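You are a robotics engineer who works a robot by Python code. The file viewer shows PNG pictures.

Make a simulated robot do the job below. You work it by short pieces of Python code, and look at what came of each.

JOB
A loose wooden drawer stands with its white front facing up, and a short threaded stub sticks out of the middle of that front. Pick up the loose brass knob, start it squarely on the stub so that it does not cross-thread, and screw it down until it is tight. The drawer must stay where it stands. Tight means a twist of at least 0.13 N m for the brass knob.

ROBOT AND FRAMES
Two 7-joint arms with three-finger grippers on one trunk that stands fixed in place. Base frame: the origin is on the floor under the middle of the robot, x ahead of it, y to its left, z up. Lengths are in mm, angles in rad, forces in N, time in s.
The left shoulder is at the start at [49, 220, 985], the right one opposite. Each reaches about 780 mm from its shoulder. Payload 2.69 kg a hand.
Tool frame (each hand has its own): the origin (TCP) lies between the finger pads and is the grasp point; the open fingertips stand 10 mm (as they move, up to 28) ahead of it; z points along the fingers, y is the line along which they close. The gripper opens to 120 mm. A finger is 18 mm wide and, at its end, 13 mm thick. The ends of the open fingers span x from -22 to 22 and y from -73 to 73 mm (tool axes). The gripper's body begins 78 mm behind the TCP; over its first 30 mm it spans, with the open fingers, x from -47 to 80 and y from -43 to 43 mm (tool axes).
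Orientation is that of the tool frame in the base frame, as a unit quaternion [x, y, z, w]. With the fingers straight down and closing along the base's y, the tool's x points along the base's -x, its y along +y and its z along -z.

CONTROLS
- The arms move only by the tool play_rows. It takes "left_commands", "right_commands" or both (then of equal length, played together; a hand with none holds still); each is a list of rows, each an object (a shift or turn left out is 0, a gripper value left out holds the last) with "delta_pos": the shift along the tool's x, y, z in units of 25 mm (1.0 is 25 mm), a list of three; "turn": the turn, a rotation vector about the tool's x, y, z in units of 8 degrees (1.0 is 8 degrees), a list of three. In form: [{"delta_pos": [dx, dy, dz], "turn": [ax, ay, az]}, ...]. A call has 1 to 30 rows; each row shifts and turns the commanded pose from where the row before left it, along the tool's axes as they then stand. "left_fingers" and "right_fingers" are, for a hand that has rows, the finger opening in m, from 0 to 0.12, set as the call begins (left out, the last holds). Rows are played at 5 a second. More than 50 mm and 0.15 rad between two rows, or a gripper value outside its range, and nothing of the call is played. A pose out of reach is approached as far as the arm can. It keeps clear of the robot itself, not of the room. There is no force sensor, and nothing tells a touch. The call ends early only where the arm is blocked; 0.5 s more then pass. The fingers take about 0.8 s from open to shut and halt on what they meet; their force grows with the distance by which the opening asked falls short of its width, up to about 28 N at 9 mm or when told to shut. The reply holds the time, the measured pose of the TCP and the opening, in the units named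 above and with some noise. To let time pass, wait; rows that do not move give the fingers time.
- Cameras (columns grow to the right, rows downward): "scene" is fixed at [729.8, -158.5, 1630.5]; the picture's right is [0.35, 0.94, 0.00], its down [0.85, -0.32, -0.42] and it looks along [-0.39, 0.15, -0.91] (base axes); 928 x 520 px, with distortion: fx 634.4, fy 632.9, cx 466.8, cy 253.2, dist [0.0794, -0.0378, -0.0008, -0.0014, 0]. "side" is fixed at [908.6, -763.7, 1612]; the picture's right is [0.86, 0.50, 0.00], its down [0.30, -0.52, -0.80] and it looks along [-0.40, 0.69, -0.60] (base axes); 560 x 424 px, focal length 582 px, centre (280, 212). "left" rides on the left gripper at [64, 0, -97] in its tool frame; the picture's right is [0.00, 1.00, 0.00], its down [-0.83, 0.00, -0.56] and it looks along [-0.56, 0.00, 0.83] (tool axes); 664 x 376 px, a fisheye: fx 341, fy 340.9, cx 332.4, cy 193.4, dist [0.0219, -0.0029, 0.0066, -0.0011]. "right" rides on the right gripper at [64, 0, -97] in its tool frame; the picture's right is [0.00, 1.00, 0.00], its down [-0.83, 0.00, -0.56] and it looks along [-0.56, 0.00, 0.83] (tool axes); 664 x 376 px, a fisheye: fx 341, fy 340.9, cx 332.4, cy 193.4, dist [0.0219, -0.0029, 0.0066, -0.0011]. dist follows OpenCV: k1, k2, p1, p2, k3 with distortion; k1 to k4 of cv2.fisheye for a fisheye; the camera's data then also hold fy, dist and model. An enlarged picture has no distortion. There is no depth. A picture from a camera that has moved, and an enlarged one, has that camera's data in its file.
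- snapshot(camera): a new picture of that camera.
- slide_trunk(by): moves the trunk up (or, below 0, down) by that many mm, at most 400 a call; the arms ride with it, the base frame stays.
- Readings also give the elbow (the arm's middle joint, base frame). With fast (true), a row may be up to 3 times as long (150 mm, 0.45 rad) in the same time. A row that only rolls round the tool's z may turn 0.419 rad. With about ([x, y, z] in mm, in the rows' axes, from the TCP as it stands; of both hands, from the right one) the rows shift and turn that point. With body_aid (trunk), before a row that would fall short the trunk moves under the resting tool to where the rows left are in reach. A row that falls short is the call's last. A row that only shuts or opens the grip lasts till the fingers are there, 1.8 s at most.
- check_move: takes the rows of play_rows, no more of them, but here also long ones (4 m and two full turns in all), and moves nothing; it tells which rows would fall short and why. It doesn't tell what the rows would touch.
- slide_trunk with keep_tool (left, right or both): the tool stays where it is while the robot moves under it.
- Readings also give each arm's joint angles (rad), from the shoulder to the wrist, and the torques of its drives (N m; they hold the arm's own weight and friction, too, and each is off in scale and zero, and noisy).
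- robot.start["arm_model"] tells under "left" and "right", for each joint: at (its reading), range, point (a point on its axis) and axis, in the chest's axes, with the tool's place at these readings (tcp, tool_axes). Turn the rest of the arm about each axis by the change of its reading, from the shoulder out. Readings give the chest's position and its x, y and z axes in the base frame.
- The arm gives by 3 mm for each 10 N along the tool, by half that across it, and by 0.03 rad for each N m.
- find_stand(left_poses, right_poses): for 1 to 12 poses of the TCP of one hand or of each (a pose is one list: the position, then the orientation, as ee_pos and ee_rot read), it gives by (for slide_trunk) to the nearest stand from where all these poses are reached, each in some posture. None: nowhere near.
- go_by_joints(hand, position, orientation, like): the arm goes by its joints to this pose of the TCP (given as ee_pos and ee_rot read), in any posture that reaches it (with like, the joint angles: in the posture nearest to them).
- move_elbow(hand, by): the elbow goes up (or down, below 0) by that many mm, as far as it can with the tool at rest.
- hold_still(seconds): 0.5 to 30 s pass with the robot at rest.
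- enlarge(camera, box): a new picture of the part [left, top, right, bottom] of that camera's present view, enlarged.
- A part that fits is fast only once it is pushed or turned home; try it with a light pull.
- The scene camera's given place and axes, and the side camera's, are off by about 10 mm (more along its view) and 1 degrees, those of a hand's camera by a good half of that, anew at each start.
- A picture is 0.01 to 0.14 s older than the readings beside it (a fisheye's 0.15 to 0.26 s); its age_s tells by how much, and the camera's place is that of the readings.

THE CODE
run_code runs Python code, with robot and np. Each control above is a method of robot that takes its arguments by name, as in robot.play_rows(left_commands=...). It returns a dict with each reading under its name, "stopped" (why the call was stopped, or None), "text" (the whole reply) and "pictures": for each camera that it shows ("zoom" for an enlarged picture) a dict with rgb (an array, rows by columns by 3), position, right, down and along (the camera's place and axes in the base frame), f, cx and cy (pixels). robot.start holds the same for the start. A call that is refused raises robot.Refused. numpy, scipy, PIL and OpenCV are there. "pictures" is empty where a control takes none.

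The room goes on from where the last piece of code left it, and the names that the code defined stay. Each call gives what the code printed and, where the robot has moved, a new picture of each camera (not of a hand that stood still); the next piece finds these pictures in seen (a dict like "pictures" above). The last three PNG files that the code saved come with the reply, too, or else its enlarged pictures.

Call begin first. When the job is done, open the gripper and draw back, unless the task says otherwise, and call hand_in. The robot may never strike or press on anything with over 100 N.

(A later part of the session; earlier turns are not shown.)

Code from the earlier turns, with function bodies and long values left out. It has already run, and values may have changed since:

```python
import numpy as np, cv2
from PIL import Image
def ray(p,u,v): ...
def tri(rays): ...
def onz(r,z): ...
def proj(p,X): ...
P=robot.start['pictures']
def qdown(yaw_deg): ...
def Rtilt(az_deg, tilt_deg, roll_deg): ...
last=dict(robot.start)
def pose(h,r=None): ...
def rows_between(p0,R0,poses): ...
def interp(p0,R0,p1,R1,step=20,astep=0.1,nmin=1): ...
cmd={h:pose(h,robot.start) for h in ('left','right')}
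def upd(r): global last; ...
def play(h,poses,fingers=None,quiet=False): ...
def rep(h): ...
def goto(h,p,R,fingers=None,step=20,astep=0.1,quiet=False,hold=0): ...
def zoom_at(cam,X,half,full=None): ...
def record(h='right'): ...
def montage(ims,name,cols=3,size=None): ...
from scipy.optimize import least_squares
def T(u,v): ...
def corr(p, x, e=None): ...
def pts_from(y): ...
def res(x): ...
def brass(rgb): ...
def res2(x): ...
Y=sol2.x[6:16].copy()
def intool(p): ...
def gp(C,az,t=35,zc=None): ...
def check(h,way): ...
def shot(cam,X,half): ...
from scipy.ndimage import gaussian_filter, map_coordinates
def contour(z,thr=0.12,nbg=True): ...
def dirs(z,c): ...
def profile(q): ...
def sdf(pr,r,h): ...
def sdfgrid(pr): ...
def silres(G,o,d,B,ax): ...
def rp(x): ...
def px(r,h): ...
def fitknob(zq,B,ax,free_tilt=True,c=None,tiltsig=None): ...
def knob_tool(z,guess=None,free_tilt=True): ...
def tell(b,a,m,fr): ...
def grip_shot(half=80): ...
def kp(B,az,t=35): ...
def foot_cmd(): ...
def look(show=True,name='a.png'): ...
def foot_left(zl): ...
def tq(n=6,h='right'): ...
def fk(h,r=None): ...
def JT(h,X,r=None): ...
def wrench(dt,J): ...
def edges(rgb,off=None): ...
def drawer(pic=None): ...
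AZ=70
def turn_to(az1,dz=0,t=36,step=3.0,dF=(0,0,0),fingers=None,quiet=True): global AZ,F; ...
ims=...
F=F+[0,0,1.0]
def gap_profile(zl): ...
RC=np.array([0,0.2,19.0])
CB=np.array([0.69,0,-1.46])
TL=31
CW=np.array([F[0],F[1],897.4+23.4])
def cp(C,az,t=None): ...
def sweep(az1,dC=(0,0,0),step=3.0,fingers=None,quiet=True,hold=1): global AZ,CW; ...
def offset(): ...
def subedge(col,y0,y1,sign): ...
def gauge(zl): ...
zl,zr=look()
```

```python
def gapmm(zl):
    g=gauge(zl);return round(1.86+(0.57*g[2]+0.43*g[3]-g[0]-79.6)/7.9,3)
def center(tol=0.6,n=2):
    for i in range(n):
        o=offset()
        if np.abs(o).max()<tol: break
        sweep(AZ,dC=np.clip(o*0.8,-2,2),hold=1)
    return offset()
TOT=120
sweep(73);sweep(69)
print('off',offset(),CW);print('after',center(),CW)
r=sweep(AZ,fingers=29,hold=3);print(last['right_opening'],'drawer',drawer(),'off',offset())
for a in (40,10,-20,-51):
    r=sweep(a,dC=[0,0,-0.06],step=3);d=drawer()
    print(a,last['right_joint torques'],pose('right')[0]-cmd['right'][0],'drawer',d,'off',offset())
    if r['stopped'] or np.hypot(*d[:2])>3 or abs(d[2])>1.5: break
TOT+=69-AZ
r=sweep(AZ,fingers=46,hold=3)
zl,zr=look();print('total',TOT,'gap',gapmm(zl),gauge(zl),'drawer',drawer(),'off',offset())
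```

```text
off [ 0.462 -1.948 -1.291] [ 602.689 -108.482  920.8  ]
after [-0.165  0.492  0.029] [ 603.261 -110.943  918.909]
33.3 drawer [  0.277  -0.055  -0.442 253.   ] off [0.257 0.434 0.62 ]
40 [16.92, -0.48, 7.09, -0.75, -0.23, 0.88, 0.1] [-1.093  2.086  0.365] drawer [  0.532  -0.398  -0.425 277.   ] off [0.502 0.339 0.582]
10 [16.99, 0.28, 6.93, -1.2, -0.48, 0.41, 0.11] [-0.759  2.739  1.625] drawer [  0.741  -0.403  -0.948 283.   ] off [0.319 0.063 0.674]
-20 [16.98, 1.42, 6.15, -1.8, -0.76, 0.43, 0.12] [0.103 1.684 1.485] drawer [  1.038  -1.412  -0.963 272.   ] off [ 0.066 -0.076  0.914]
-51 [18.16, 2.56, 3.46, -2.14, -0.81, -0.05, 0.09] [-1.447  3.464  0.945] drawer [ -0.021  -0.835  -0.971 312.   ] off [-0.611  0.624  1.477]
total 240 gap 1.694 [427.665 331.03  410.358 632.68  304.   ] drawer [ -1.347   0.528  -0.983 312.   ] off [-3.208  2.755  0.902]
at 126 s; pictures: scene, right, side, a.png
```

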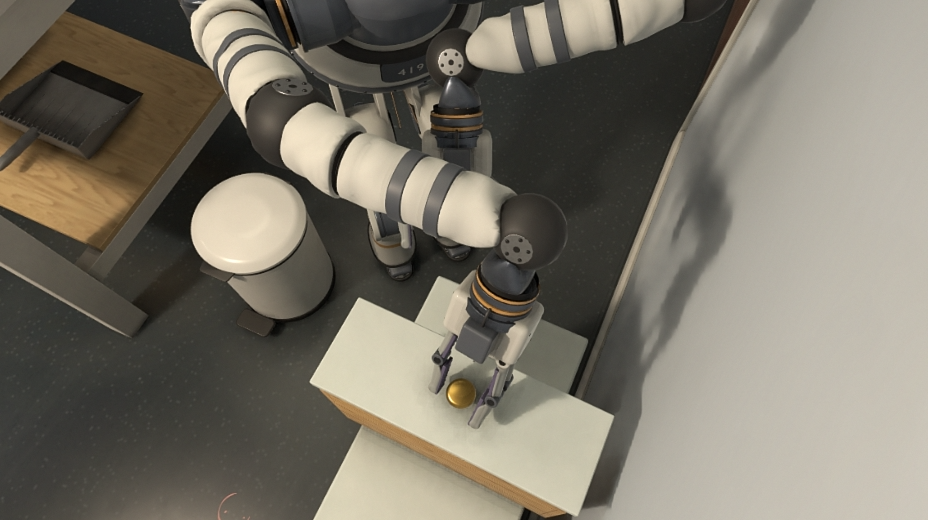

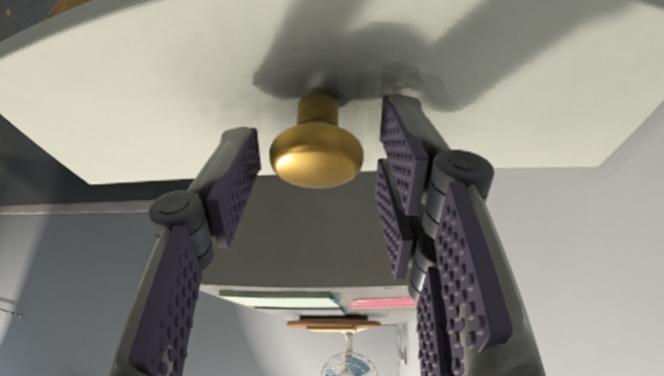

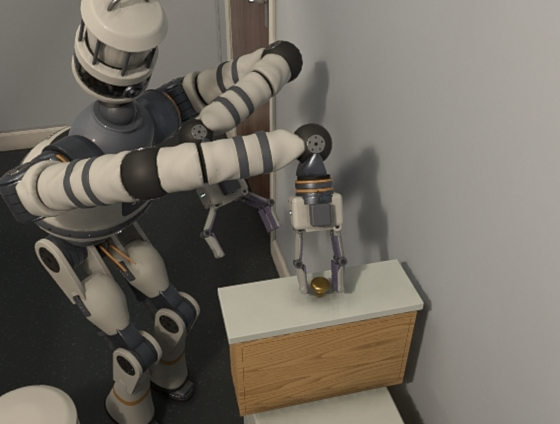

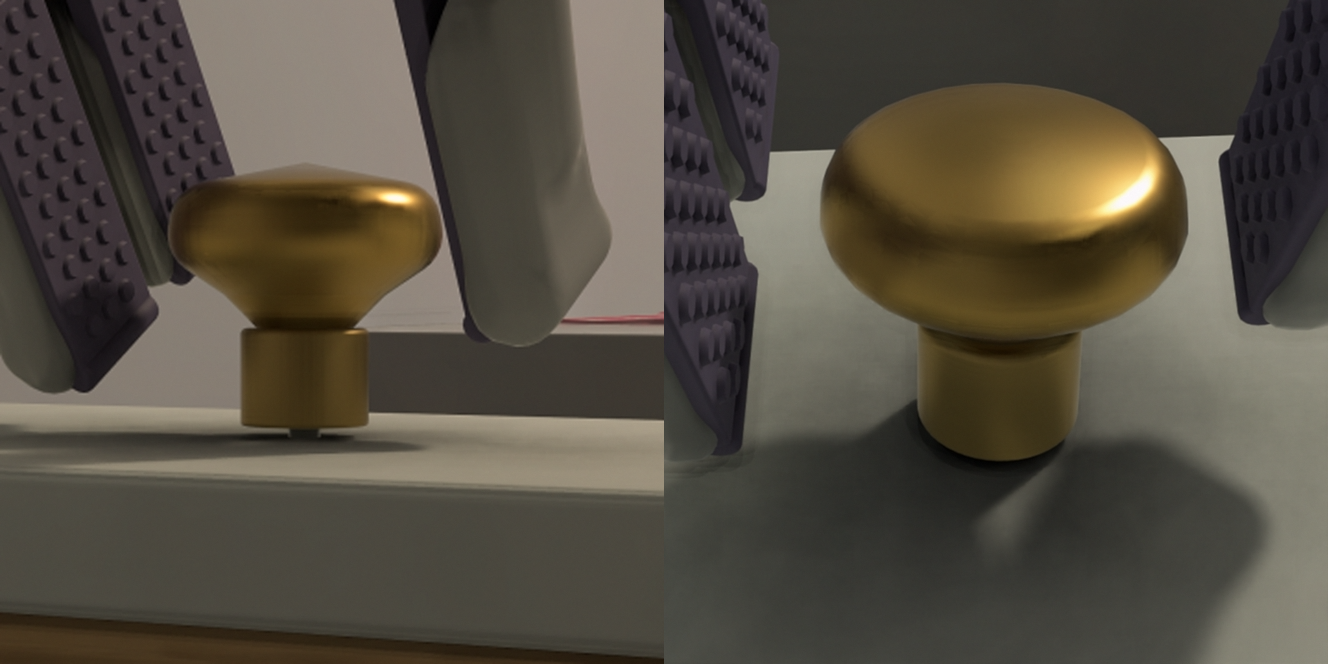

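```python
CW=np.array([602.4,-108.7,CW[2]+0.8])
r=sweep(10,step=6)
LV1=robot.snapshot(camera='left')['pictures']['left']
LZ1=robot.enlarge(camera='left',box=[110,0,330,220])['pictures']['zoom']
yaw=Y[3]+np.radians(-0.98);A=np.array([np.cos(yaw),np.sin(yaw),0]);Bv=np.array([-A[1],A[0],0]);DC=np.array([602.5,-107.3,0])
azd=np.degrees(yaw)-90;print(azd)
RLg=Rtilt(azd,80,0);pre=DC-155*A+135*Bv+[0,0,830];print(pre)
print(check('left',interp(*cmd['left'],pre,RLg)+interp(pre,RLg,pre-90*Bv,RLg)))
for uv in ((232,50),(343,147),(286,200),(281,30)): print(uv)
print('nightstand corner',tri([ray(P['scene'],439,277),ray(P['left'],232,50),ray(P['right'],418,37)]))
```

```text
-46.17342818254777
[ 397.192 -117.24   830.   ]
left hand would fall short: row 6, 7, 8 (row 6: joint 5 at its end (1 is at the shoulder); short by 13.0 mm and 0.105 rad; another posture of the arm reaches the last pose; with body_aid the robot looks for a place from which the rows are in reach)
(232, 50)
(343, 147)
(286, 200)
(281, 30)
nightstand corner (array([353.561, -64.665, 687.1  ]), [3.18, 2.78, 5.26])
at 128 s; pictures: scene, right, side, 447_zoom.png
```

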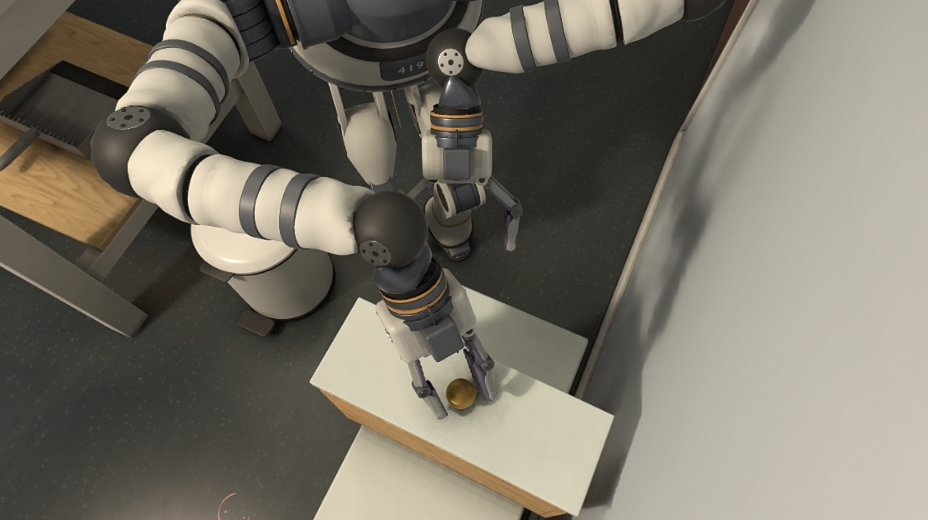

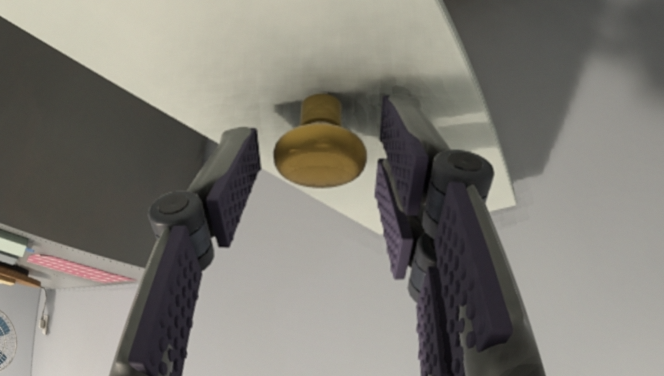

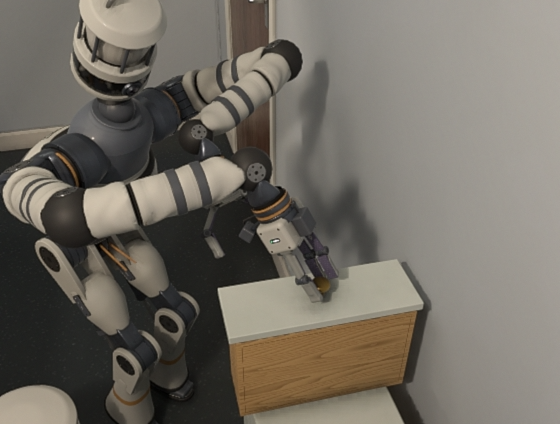

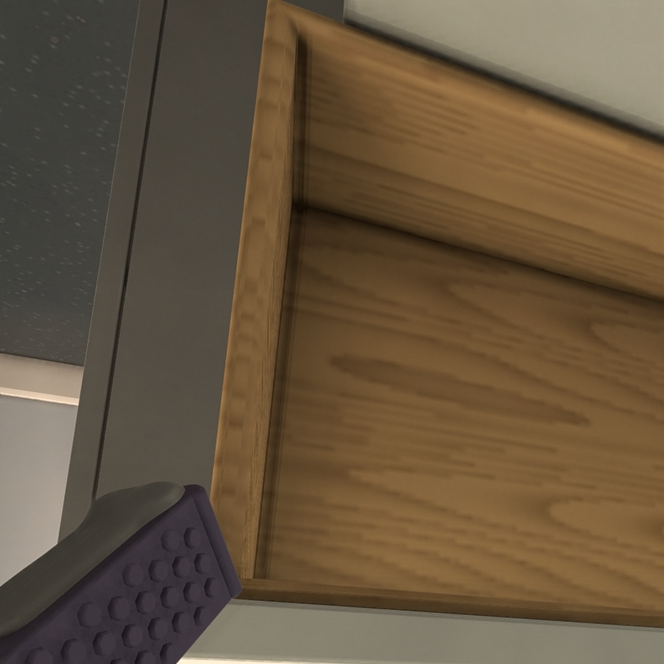

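```python
for t in (55,60,65,70,75,90):
  for z in (825,800):
    Rg=Rtilt(azd,t,0);pre=DC-155*A+135*Bv+[0,0,z]
    print(t,z,check('left',interp(*cmd['left'],pre,Rg)+interp(pre,Rg,pre-90*Bv,Rg))[:170])
print(last['left_joint angles'])
```

```text
55 825 every row is in reach
55 800 every row is in reach
60 825 every row is in reach
60 800 every row is in reach
65 825 left hand would fall short: row 6 (row 6: joint 5 at its end (1 is at the shoulder); short by 7.0 mm and 0.035 rad; another posture of the arm reaches the last pose; with
65 800 left hand would fall short: row 7 (row 7: joint 5 at its end (1 is at the shoulder); short by 16.0 mm and 0.087 rad; another posture of the arm reaches the last pose; wit
70 825 left hand would fall short: row 6, 7 (row 6: joint 5 at its end (1 is at the shoulder); short by 8.0 mm and 0.052 rad; another posture of the arm reaches the last pose; w
70 800 left hand would fall short: row 6, 7 (row 6: joint 5 at its end (1 is at the shoulder); short by 17.0 mm and 0.087 rad; another posture of the arm reaches the last pose; 
75 825 left hand would fall short: row 5, 6, 7 (row 5: joint 5 at its end (1 is at the shoulder); short by 3.0 mm and 0.017 rad; another posture of the arm reaches the last pose
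75 800 left hand would fall short: row 5, 6, 7 (row 5: joint 5 at its end (1 is at the shoulder); short by 10.0 mm and 0.052 rad; another posture of the arm reaches the last pos
90 825 left hand would fall short: row 6, 7, 8, 9, 10, 11, 12, 14, 15 (row 6: joint 5 at its end (1 is at the shoulder); short by 9.0 mm and 0.087 rad; another posture of the ar
90 800 left hand would fall short: row 6, 7, 8, 9, 10, 11, 12, 14, 15 (row 6: joint 5 at its end (1 is at the shoulder); short by 13.0 mm and 0.087 rad; another posture of the a
[2.499, 0.267, 1.384, 2.211, -2.019, -1.297, 1.744]
at 128 s; pictures: scene, side
```

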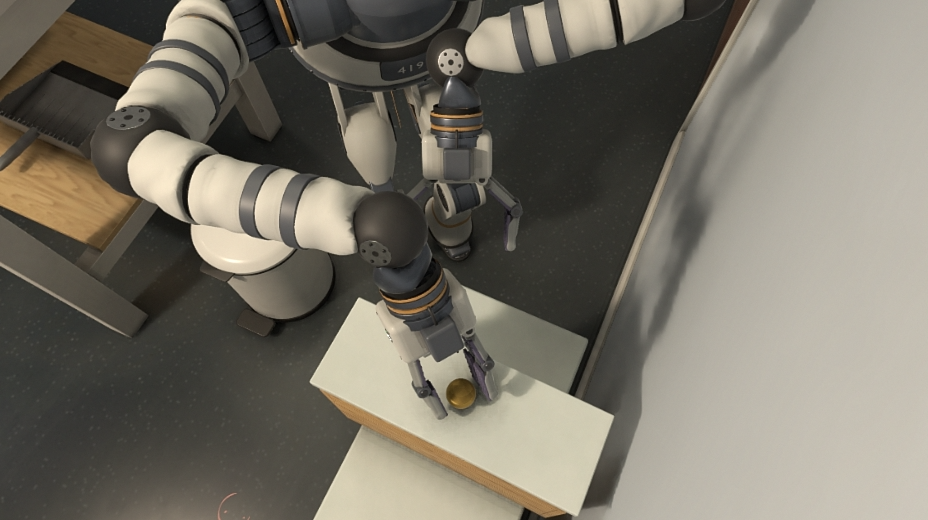

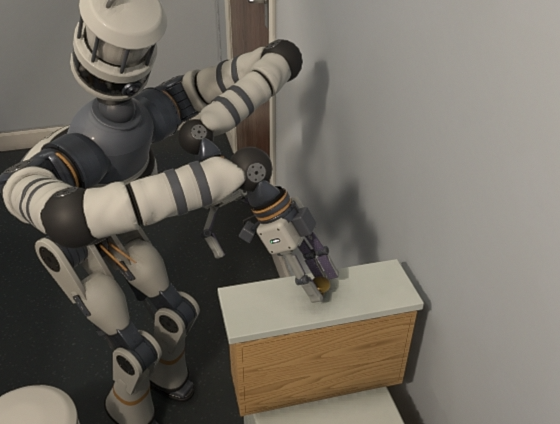

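```python
RLg=Rtilt(azd,60,0);pre=DC-155*A+135*Bv+[0,0,810]
mid=DC-100*A+175*Bv+[0,0,850]
r=goto('left',mid,Rtilt(-35,54,0),fingers=60,step=15,astep=0.06)
r=goto('left',pre,RLg,step=15,astep=0.06,hold=2)
print(r['left_elbow'],r['left_joint angles'],drawer())
LV2=robot.snapshot(camera='left')['pictures']['left']
LZ2=robot.enlarge(camera='left',box=[200,60,460,320])['pictures']['zoom']
```

```text
left t 129.9 pos [407.6 -50.8 851. ] err [-1.572 -0.504  1.   ] rot err(deg,base) [-0.104 -0.011 -0.201] open 59.6
left t 131.6 pos [ 394.6 -117.1  808.9] err [-2.592  0.14  -1.1  ] rot err(deg,base) [-0.081 -0.12   0.055] open 59.6
[336.7, 263.9, 1018.7] [2.18, 0.225, 1.178, 2.225, -2.827, -1.058, 1.738] [ -1.33    0.499  -0.964 288.   ]
at 132 s; pictures: scene, left, side, 467_zoom.png
```

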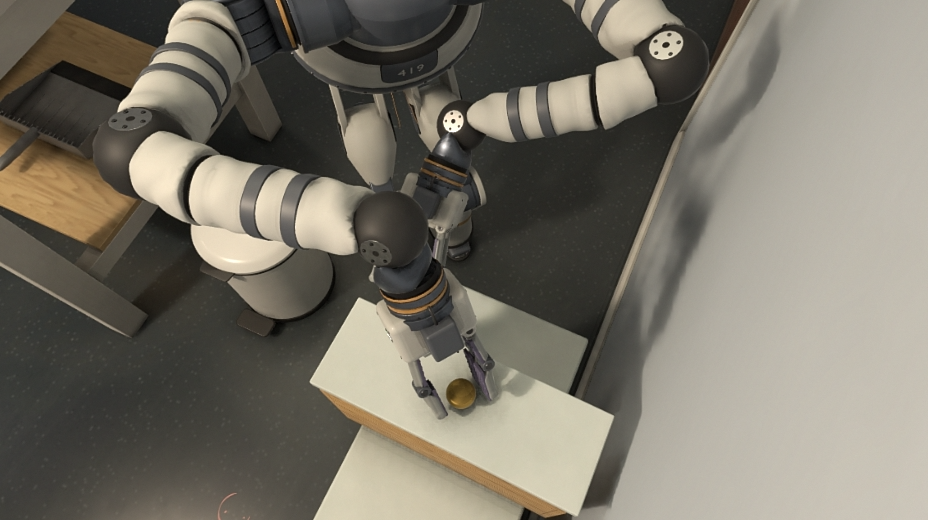

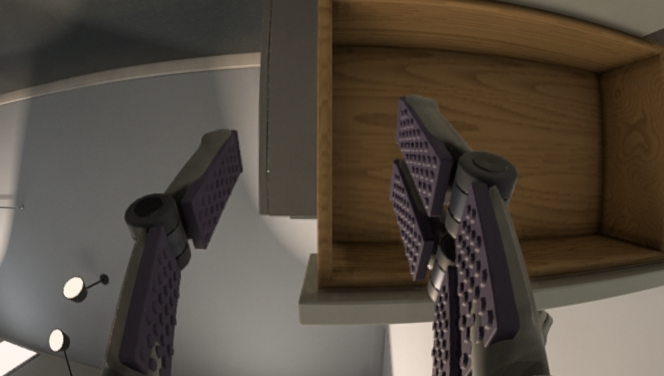

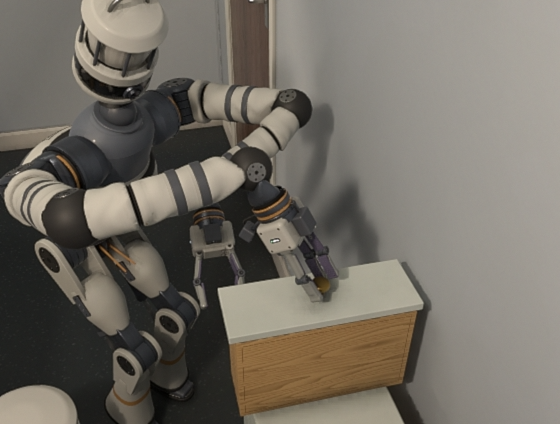

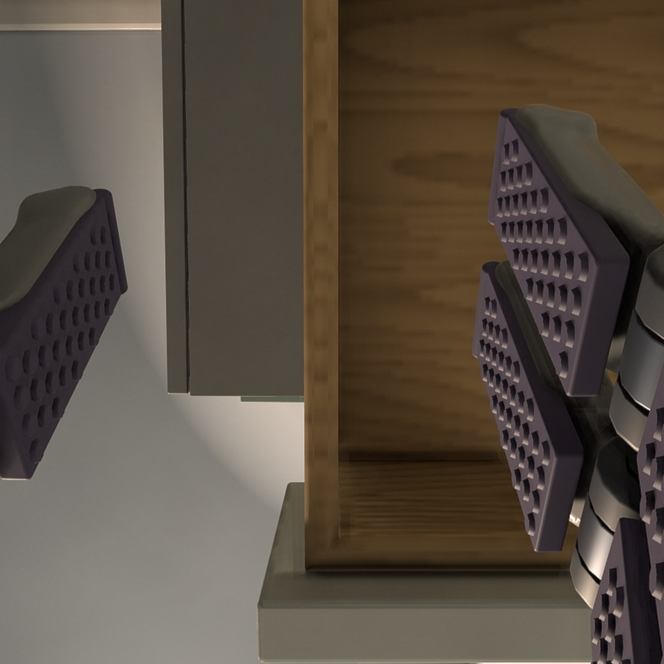

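```python
pl=DC-155*A+68*Bv+[0,0,810]
r=goto('left',pl,RLg,step=8,hold=2,fingers=40)
print(r['left_elbow'],r['left_joint angles'],drawer())
LZ3=robot.enlarge(camera='left',box=[230,70,410,250])['pictures']['zoom']
print({k:v for k,v in LZ3.items() if k!='rgb'},LZ2['f'],LZ2['cx'],LZ2['cy'])
```

```text
left t 133.9 pos [ 442.7 -165.1  809.3] err [-0.888  0.476 -0.7  ] rot err(deg,base) [ 0.033 -0.106  0.146] open 39.9
[342.2, 220.5, 1018.2] [2.173, 0.096, 1.203, 1.93, -2.737, -0.897, 1.665] [ -1.326   0.5    -0.967 288.   ]
{'position': array([362.5, -82.2, 802.5]), 'right': array([0.722, 0.692, 0.004]), 'down': array([-0.05 ,  0.046,  0.998]), 'along': array([ 0.69 , -0.721,  0.068]), 'f': 1177.7, 'cx': 379.7, 'cy': 459.5, 'age_s': 0.235} 788.8 338.6 341.4
at 134 s; pictures: scene, left, side, 471_zoom.png
```

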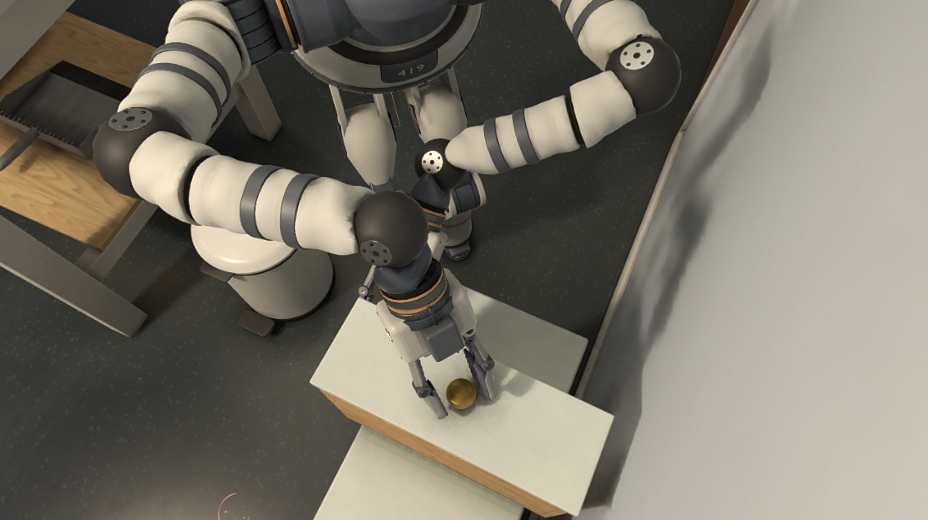

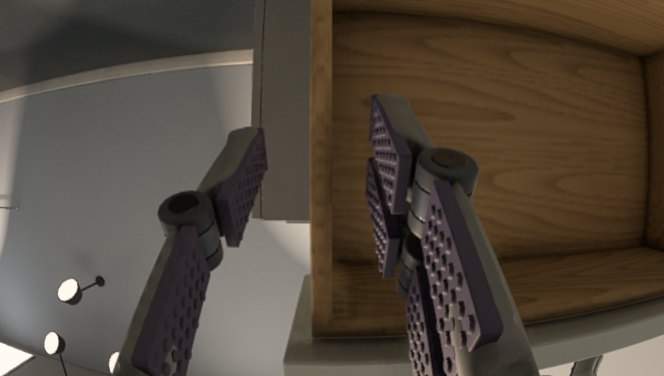

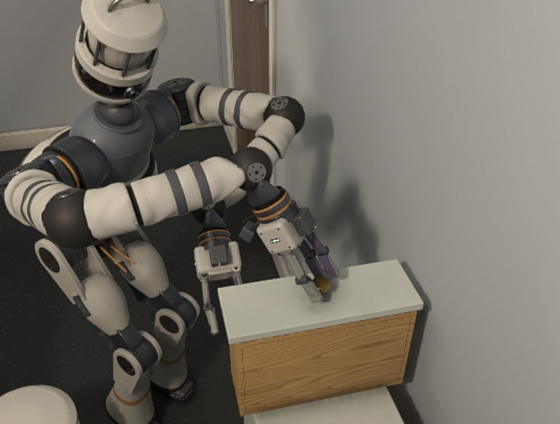

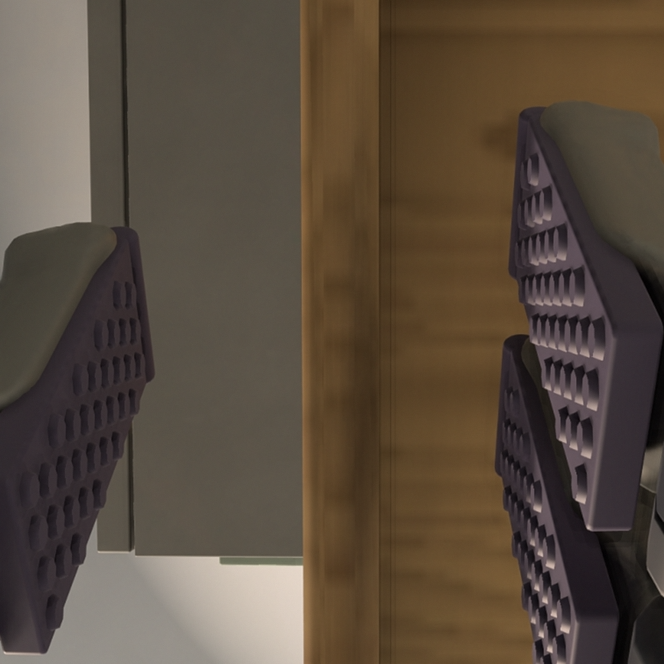

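```python
pl=DC-153.4*A+40*Bv+[0,0,810]
r=goto('left',pl,RLg,step=5,hold=2,fingers=30)
r=goto('left',pl,RLg,hold=2,fingers=20)
print(r['left_elbow'],r['left_joint angles'],drawer())
LZ3=robot.enlarge(camera='left',box=[230,70,410,250])['pictures']['zoom']
zs=robot.enlarge(camera='side',box=[170,240,300,370])['pictures']['zoom']
```

```text
left t 135.6 pos [ 465.  -184.   809.5] err [ 0.868  0.669 -0.5  ] rot err(deg,base) [ 0.01  -0.159  0.107] open 29.8
left t 136.8 pos [ 464.9 -184.   809.5] err [ 0.768  0.669 -0.5  ] rot err(deg,base) [ 0.01  -0.159  0.107] open 19.5
[340.9, 206.6, 1015.6] [2.168, 0.04, 1.204, 1.801, -2.698, -0.826, 1.628] [ -1.321   0.498  -0.963 289.   ]
at 137 s; pictures: scene, left, side, 476_zoom.png, 477_zoom.png
```

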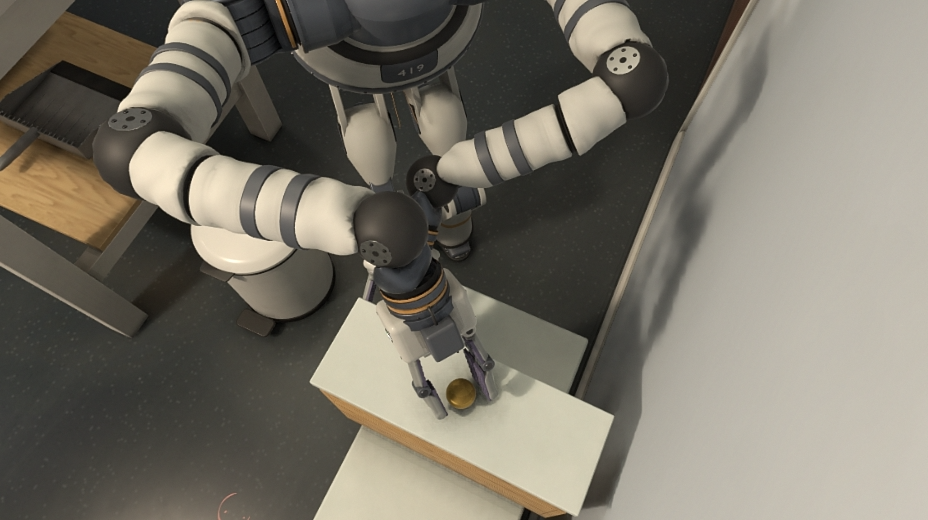

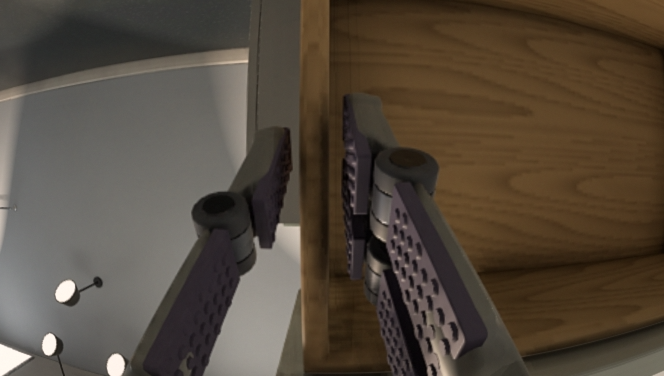

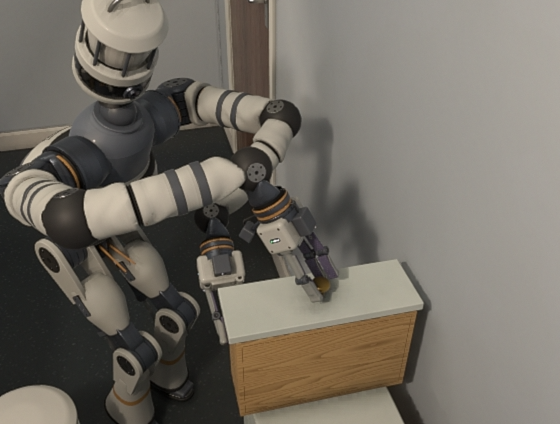

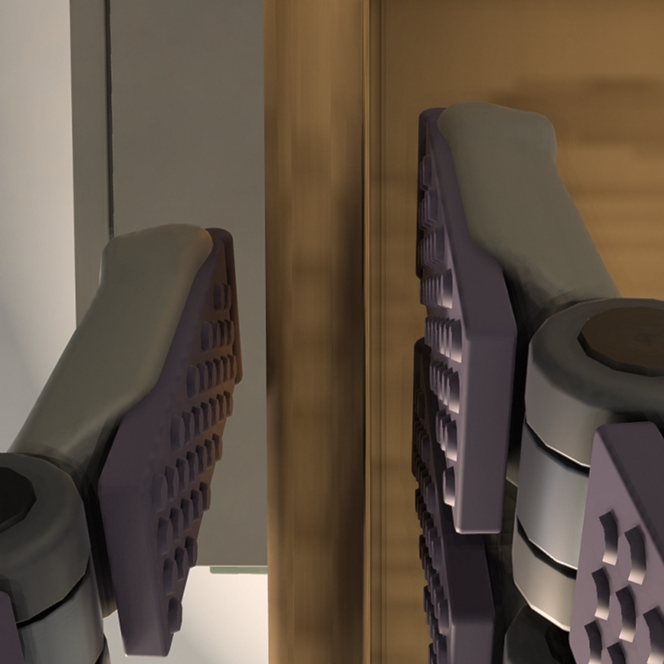

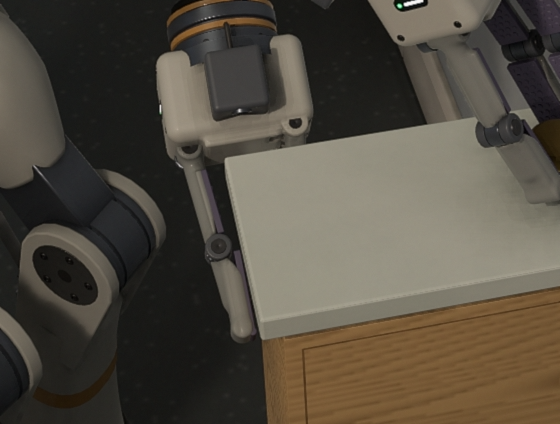

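```python
r=goto('left',pl,RLg,hold=3,fingers=12);print(drawer())
r=goto('left',pl,RLg,hold=3,fingers=6);print(drawer())
r=goto('left',pl,RLg,hold=3,fingers=2);print(drawer())
LZ3=robot.enlarge(camera='left',box=[230,70,410,250])['pictures']['zoom']
print(last['left_joint torques'],offset())
```

```text
left t 138.2 pos [ 465.  -184.   809.5] err [ 0.868  0.669 -0.5  ] rot err(deg,base) [ 0.033 -0.106  0.146] open 11.8
[ -1.327   0.505  -0.967 288.   ]
left t 139.6 pos [ 464.8 -184.1  809.4] err [ 0.668  0.569 -0.6  ] rot err(deg,base) [-0.081 -0.012 -0.112] open 9.3
[ -1.179   0.686  -0.994 287.   ]
left t 141.0 pos [ 464.9 -184.   809.4] err [ 0.768  0.669 -0.6  ] rot err(deg,base) [-0.081 -0.012 -0.112] open 9.3
[ -1.18    0.684  -0.993 287.   ]
[13.07, 1.56, 7.99, -1.48, -0.9, -0.05, -0.06] [-1.993 -0.093 -0.803]
at 141 s; pictures: scene, left, side, 485_zoom.png, 486_zoom.png
```

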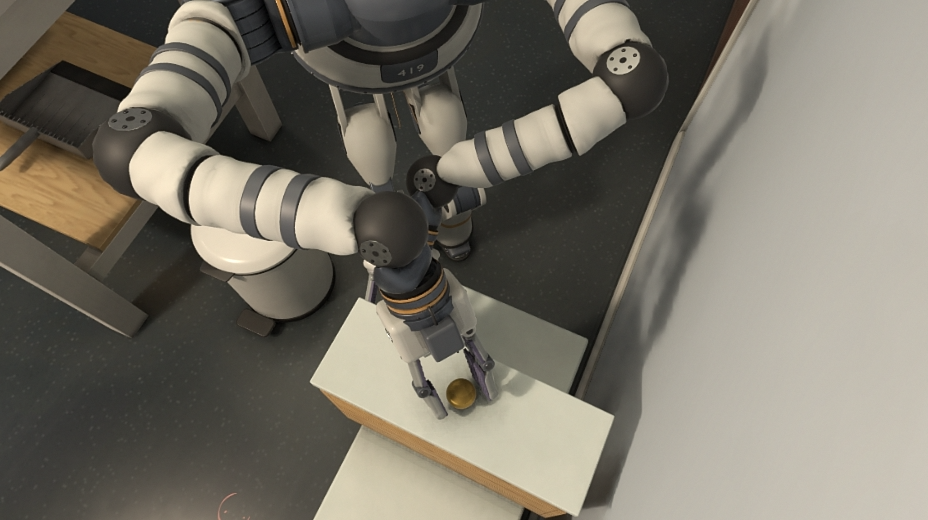

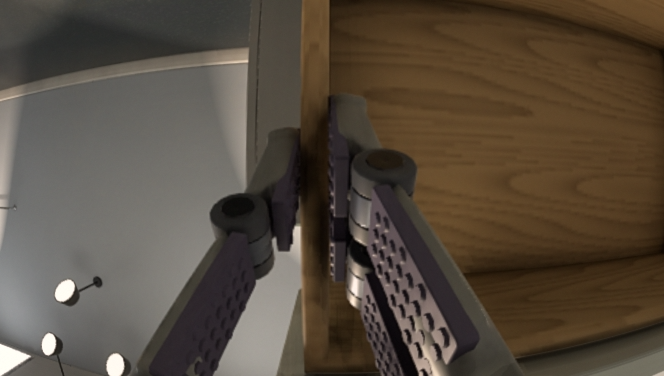

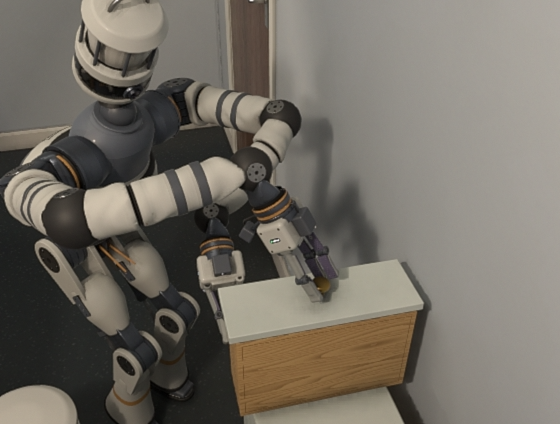

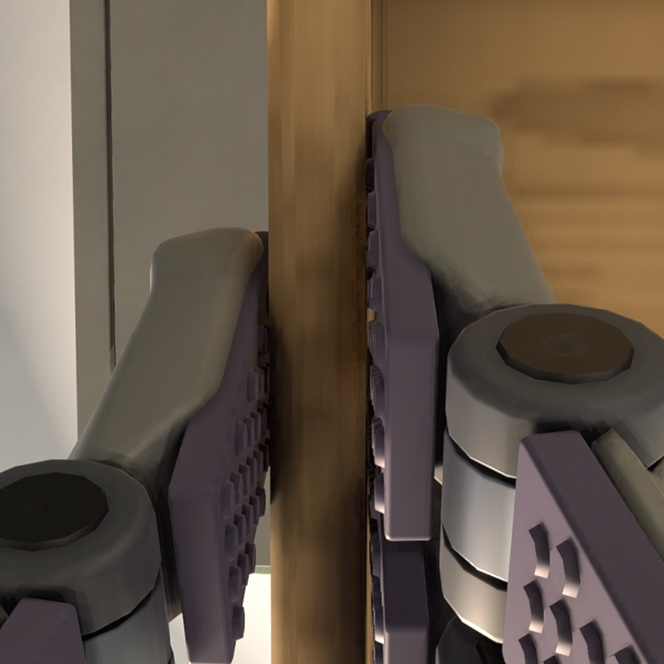

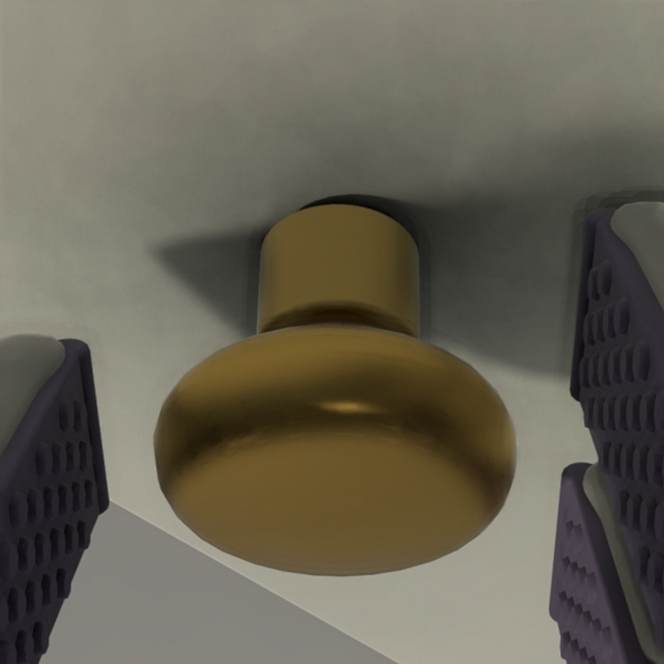

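```python
CW=CW+[-1.0,0.4,-0.4]
sweep(73,step=5)
cal={}
for a in (69,40,10,-20,-51):
    r=sweep(a,step=3);o=offset();t_=tq(3);cal[a]=(o,t_)
    print(a,o,t_,pose('right')[0]-cmd['right'][0],drawer())
SB=[276,262,366,330]
def sidez(): return robot.enlarge(camera='side',box=SB)['pictures']['zoom']
zs0=sidez()
print(CW)
```

```text
69 [ 1.094 -1.66   0.314] [18.073 -0.167  6.567  0.46   0.747  0.693  0.05 ] [-1.08   2.707  1.445] [ -1.178   0.472  -0.932 240.   ]
40 [-0.205 -1.255 -0.636] [16.657 -0.7    7.643 -0.593  0.247  0.873  0.057] [1.068 2.243 1.845] [ -1.184   0.462  -0.93  271.   ]
10 [-0.811 -0.651 -0.248] [16.3   -0.013  7.333 -1.54  -0.193  0.68   0.063] [-0.198  0.696  1.345] [ -1.168   0.449  -0.92  286.   ]
-20 [-0.127 -1.4    0.339] [16.61   1.367  6.247 -2.133 -0.43   0.353  0.07 ] [-1.236  2.241  2.145] [ -1.165   0.45   -0.923 303.   ]
-51 [ 0.728 -0.128  1.775] [17.487  2.55   4.1   -2.243 -0.46   0.123  0.08 ] [-1.286  3.121  2.045] [ -1.175   0.469  -0.934 305.   ]
[ 601.4   -108.3    919.069]
at 162 s; pictures: scene, right, side, 508_zoom.png, 514_zoom.png, 519_zoom.png
```

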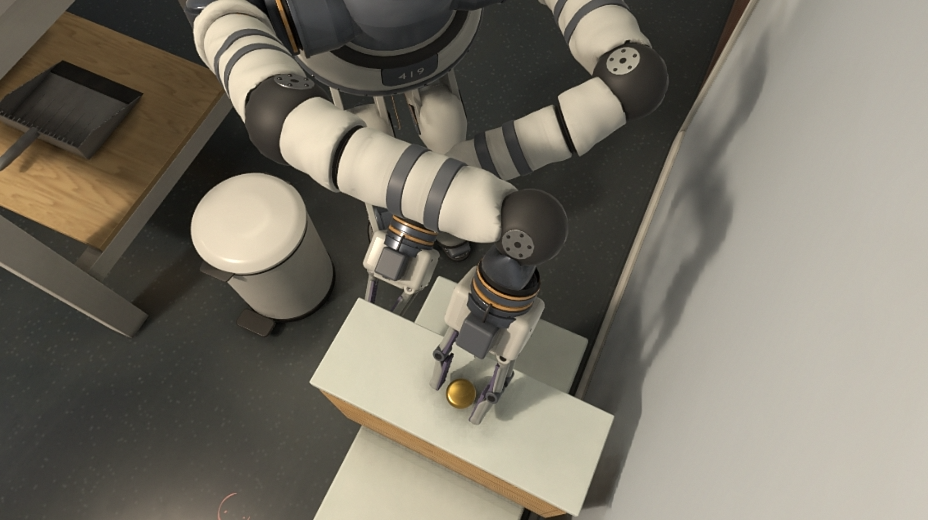

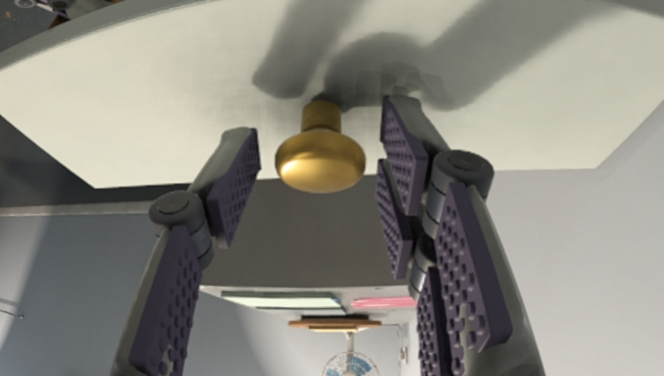

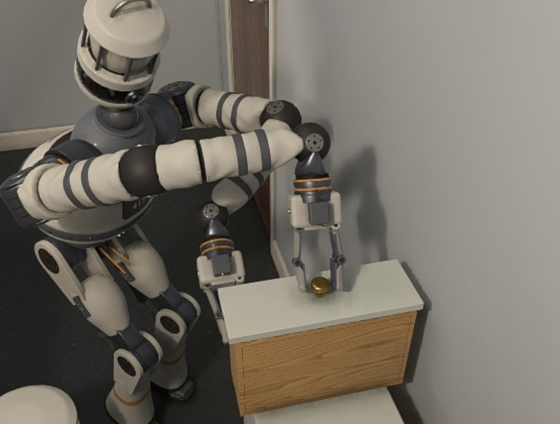

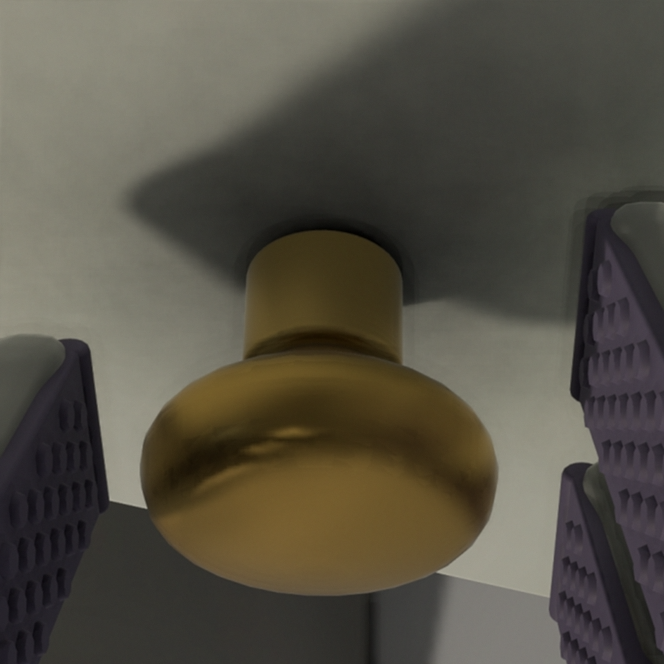

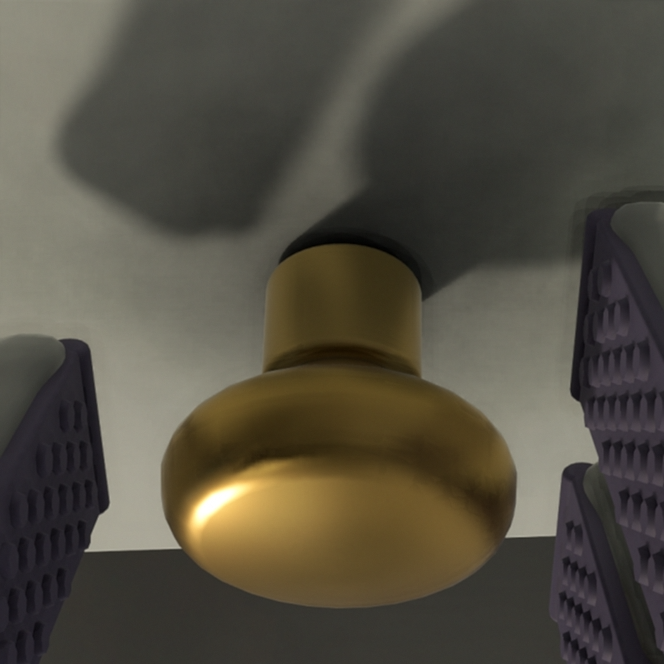

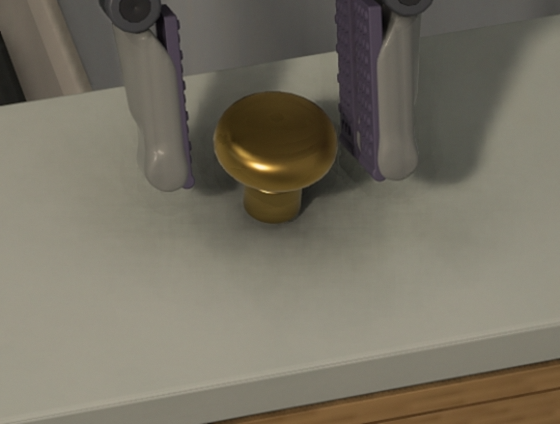

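```python
print(last['chest position'],last['trunk travel left (down, up)'])
caz=np.array([-51,-20,10,40,69.]);co=np.array([cal[int(a)][0] for a in caz])
co=0.6*co+0.4*co.mean(0)
def pc(az): return np.array([np.interp(az,caz,co[:,k]) for k in range(3)])
def cp(C,az,t=None):
    R=Rtilt(az,TL if t is None else t,0);return np.array(C,float)+pc(az)-R.apply(RC),R
sig=np.array([.15,.2,.1,.12,.03,.03,.008])
def wr(a,t_):
    J=JT('right',CW+[1,1,0]);dt=t_-cal[a][1]
    A_=np.r_[J/sig[:,None],np.diag([1/5,1/5,1/5,1/.05,1/.05,1/.5])];return np.linalg.lstsq(A_,np.r_[dt/sig,np.zeros(6)],rcond=None)[0]
def sgauge(z):
    im=z['rgb'].astype(float);c=contour(z);xc=(c[:,0].min()+c[:,0].max())/2
    rb=(im[...,0]-im[...,2]);g=im[...,1];yb=int(c[:,1].max());yt=int(c[:,1].min())
    xf=int(c[c[:,1]>yb-3,0].mean());xt=int(c[c[:,1]<yt+2,0].mean())
    yf=subedge(im[:,xf-5:xf+6,2].mean(1),yb-7,yb+7,1)[0];ytop=subedge(im[:,xt-6:xt+7,2].mean(1),yt-7,yt+7,-1)[0]
    xs=np.arange(120,440,5);E=np.array([subedge(im[:,x-2:x+3,2].mean(1),int(400-0.145*(x-280))-14,min(423,int(400-0.145*(x-280))+14),-1)[0] for x in xs])
    p=np.polyfit(xs-xc,E,1)
    return np.array([p[1]-yf,p[1]-ytop,np.std(E-np.polyval(p,xs-xc))])
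print(sgauge(zs0))
def stroke(grip=29,lim=0.09):
    global TOT
    sweep(73,step=6);sweep(69)
    o=offset();print('start off',o)
    sweep(AZ,fingers=grip,hold=3)
    hit=False
    for a in (40,10,-20,-51):
        a0=AZ;r=sweep(a,dC=[0,0,-0.058],step=3);t_=tq(2);w=wr(a,t_);d=drawer();TOT+=a0-a
        print(' ',a,'wrench',w,'J7',round(t_[6]-cal[a][1][6],3),'drawer',d,'open',last['right_opening'])
        if r['stopped'] or np.hypot(*d[:2])>4 or abs(d[2])>2 or abs(w[5])>lim: hit=True;break
    if not hit:
        sweep(AZ,fingers=46,hold=3);z=sidez()
        print('total',TOT,'side gauge',sgauge(z),'drawer',drawer(),'off',offset())
    return hit
stroke()
```

```text
[35.2, -0.6, 983.7] [-347.0, 91.0]
[181.725 313.887   6.038]
start off [-0.43  -0.54  -0.792]
  40 wrench [-1.09   0.854 -3.218  0.006 -0.001 -0.053] J7 0.048 drawer [ -1.037   0.709  -0.872 279.   ] open 32.8
  10 wrench [-2.918 -0.421 -2.688  0.015 -0.002 -0.045] J7 0.047 drawer [ -1.198   0.694  -0.878 291.   ] open 32.8
  -20 wrench [ 0.288 -0.294  0.083 -0.017  0.001  0.008] J7 -0.015 drawer [ -1.14    0.727  -0.847 300.   ] open 32.8
  -51 wrench [-0.002  2.674  2.595 -0.019 -0.003  0.011] J7 -0.015 drawer [ -1.118   1.128  -0.861 311.   ] open 32.8
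total 360 side gauge [-31.388  32.18    5.402] drawer [ -0.911   0.879  -0.859 306.   ] off [-0.795  0.252 -1.167]
at 184 s; pictures: scene, side, 523_zoom.png, 542_zoom.png, 544_zoom.png
```

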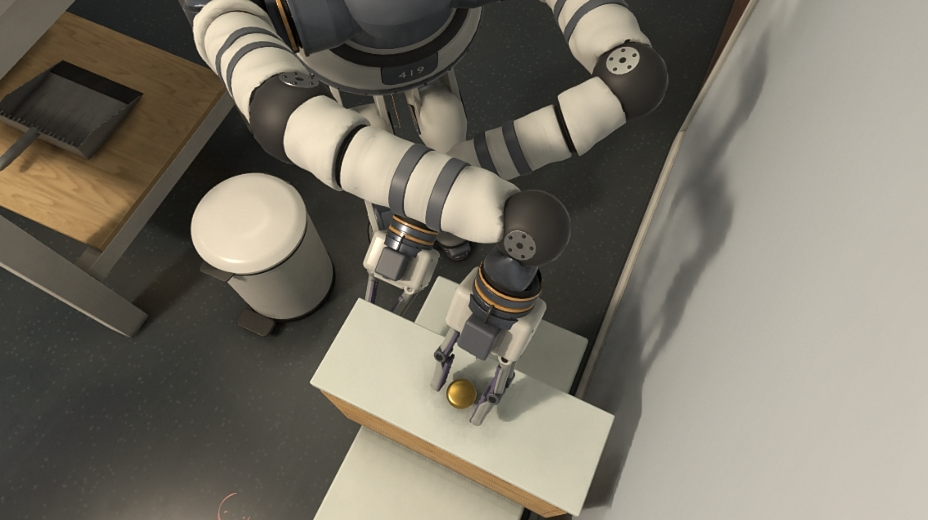

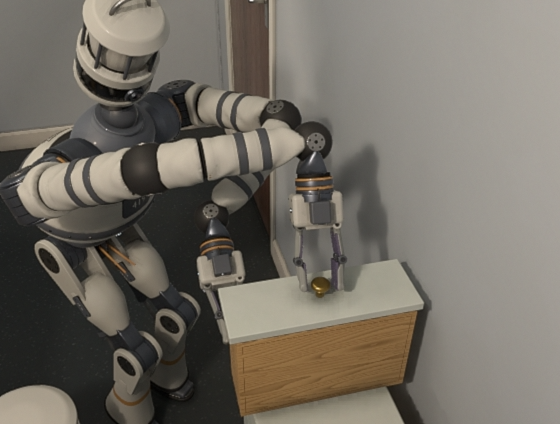

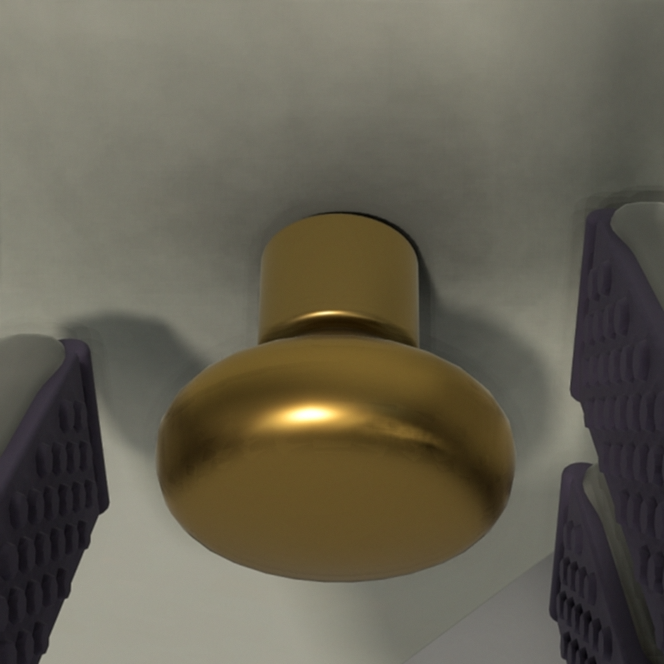

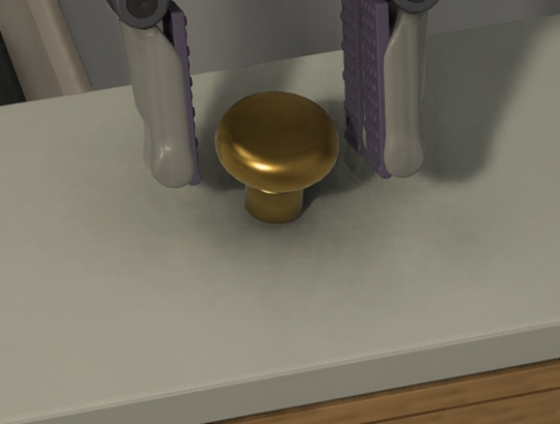

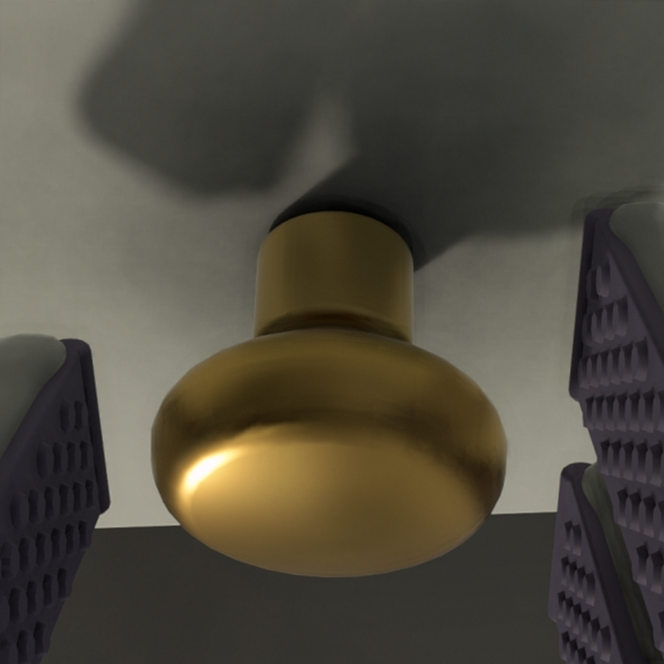

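```python
def sgauge(z):
    im=z['rgb'].astype(float);zz=dict(z);zz['rgb']=z['rgb'].copy();zz['rgb'][300:]=128
    c=contour(zz,nbg=False);xc=(c[:,0].min()+c[:,0].max())/2
    yb=int(c[:,1].max());yt=int(c[:,1].min())
    xf=int(c[c[:,1]>yb-3,0].mean());xt=int(c[c[:,1]<yt+2,0].mean())
    yf=np.mean([subedge(im[:,x-1:x+2,2].mean(1),yb-8,yb+7,1)[0] for x in range(xf-9,xf+10,3)])
    ytop=np.mean([subedge(im[:,x-1:x+2,2].mean(1),yt-7,yt+8,-1)[0] for x in range(xt-12,xt+13,3)])
    xs=np.arange(180,540,4);yy=lambda x:int(407-0.167*(x-280))
    E=np.array([subedge(im[:,x-1:x+2,2].mean(1),yy(x)-12,min(423,yy(x)+12),-1)[0] for x in xs]);ok=xs>260
    p=np.polyfit(xs[ok]-xc,E[ok],1)
    return np.array([p[1]-yf,p[1]-ytop,np.std((E-np.polyval(p,xs-xc))[ok])])
zs1=sidez()
print(sgauge(zs0),sgauge(zs1))
stroke()
```

```text
[186.818 318.297   0.05 ] [186.143 317.739   0.059]
start off [-1.521 -1.304 -1.004]
  40 wrench [-0.421  0.876  0.003 -0.018  0.013 -0.001] J7 -0.002 drawer [ -0.951   0.632  -0.944 280.   ] open 33.4
  10 wrench [ 0.521  2.365  0.11  -0.048 -0.002 -0.006] J7 -0.018 drawer [ -1.61    0.991  -0.629 295.   ] open 33.4
  -20 wrench [ 0.5    3.201 -2.304 -0.026 -0.011 -0.021] J7 0.01 drawer [ -1.536   1.752  -0.464 302.   ] open 32.8
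  -51 wrench [ 1.198  3.459  1.609 -0.006  0.008 -0.001] J7 -0.01 drawer [ -1.572   2.62   -0.277 308.   ] open 32.8
total 480 side gauge [185.643 317.137   0.06 ] drawer [ -1.788   2.077  -0.351 309.   ] off [-1.103 -0.658 -0.802]
at 206 s; pictures: scene, side, 549_zoom.png, 568_zoom.png, 570_zoom.png
```

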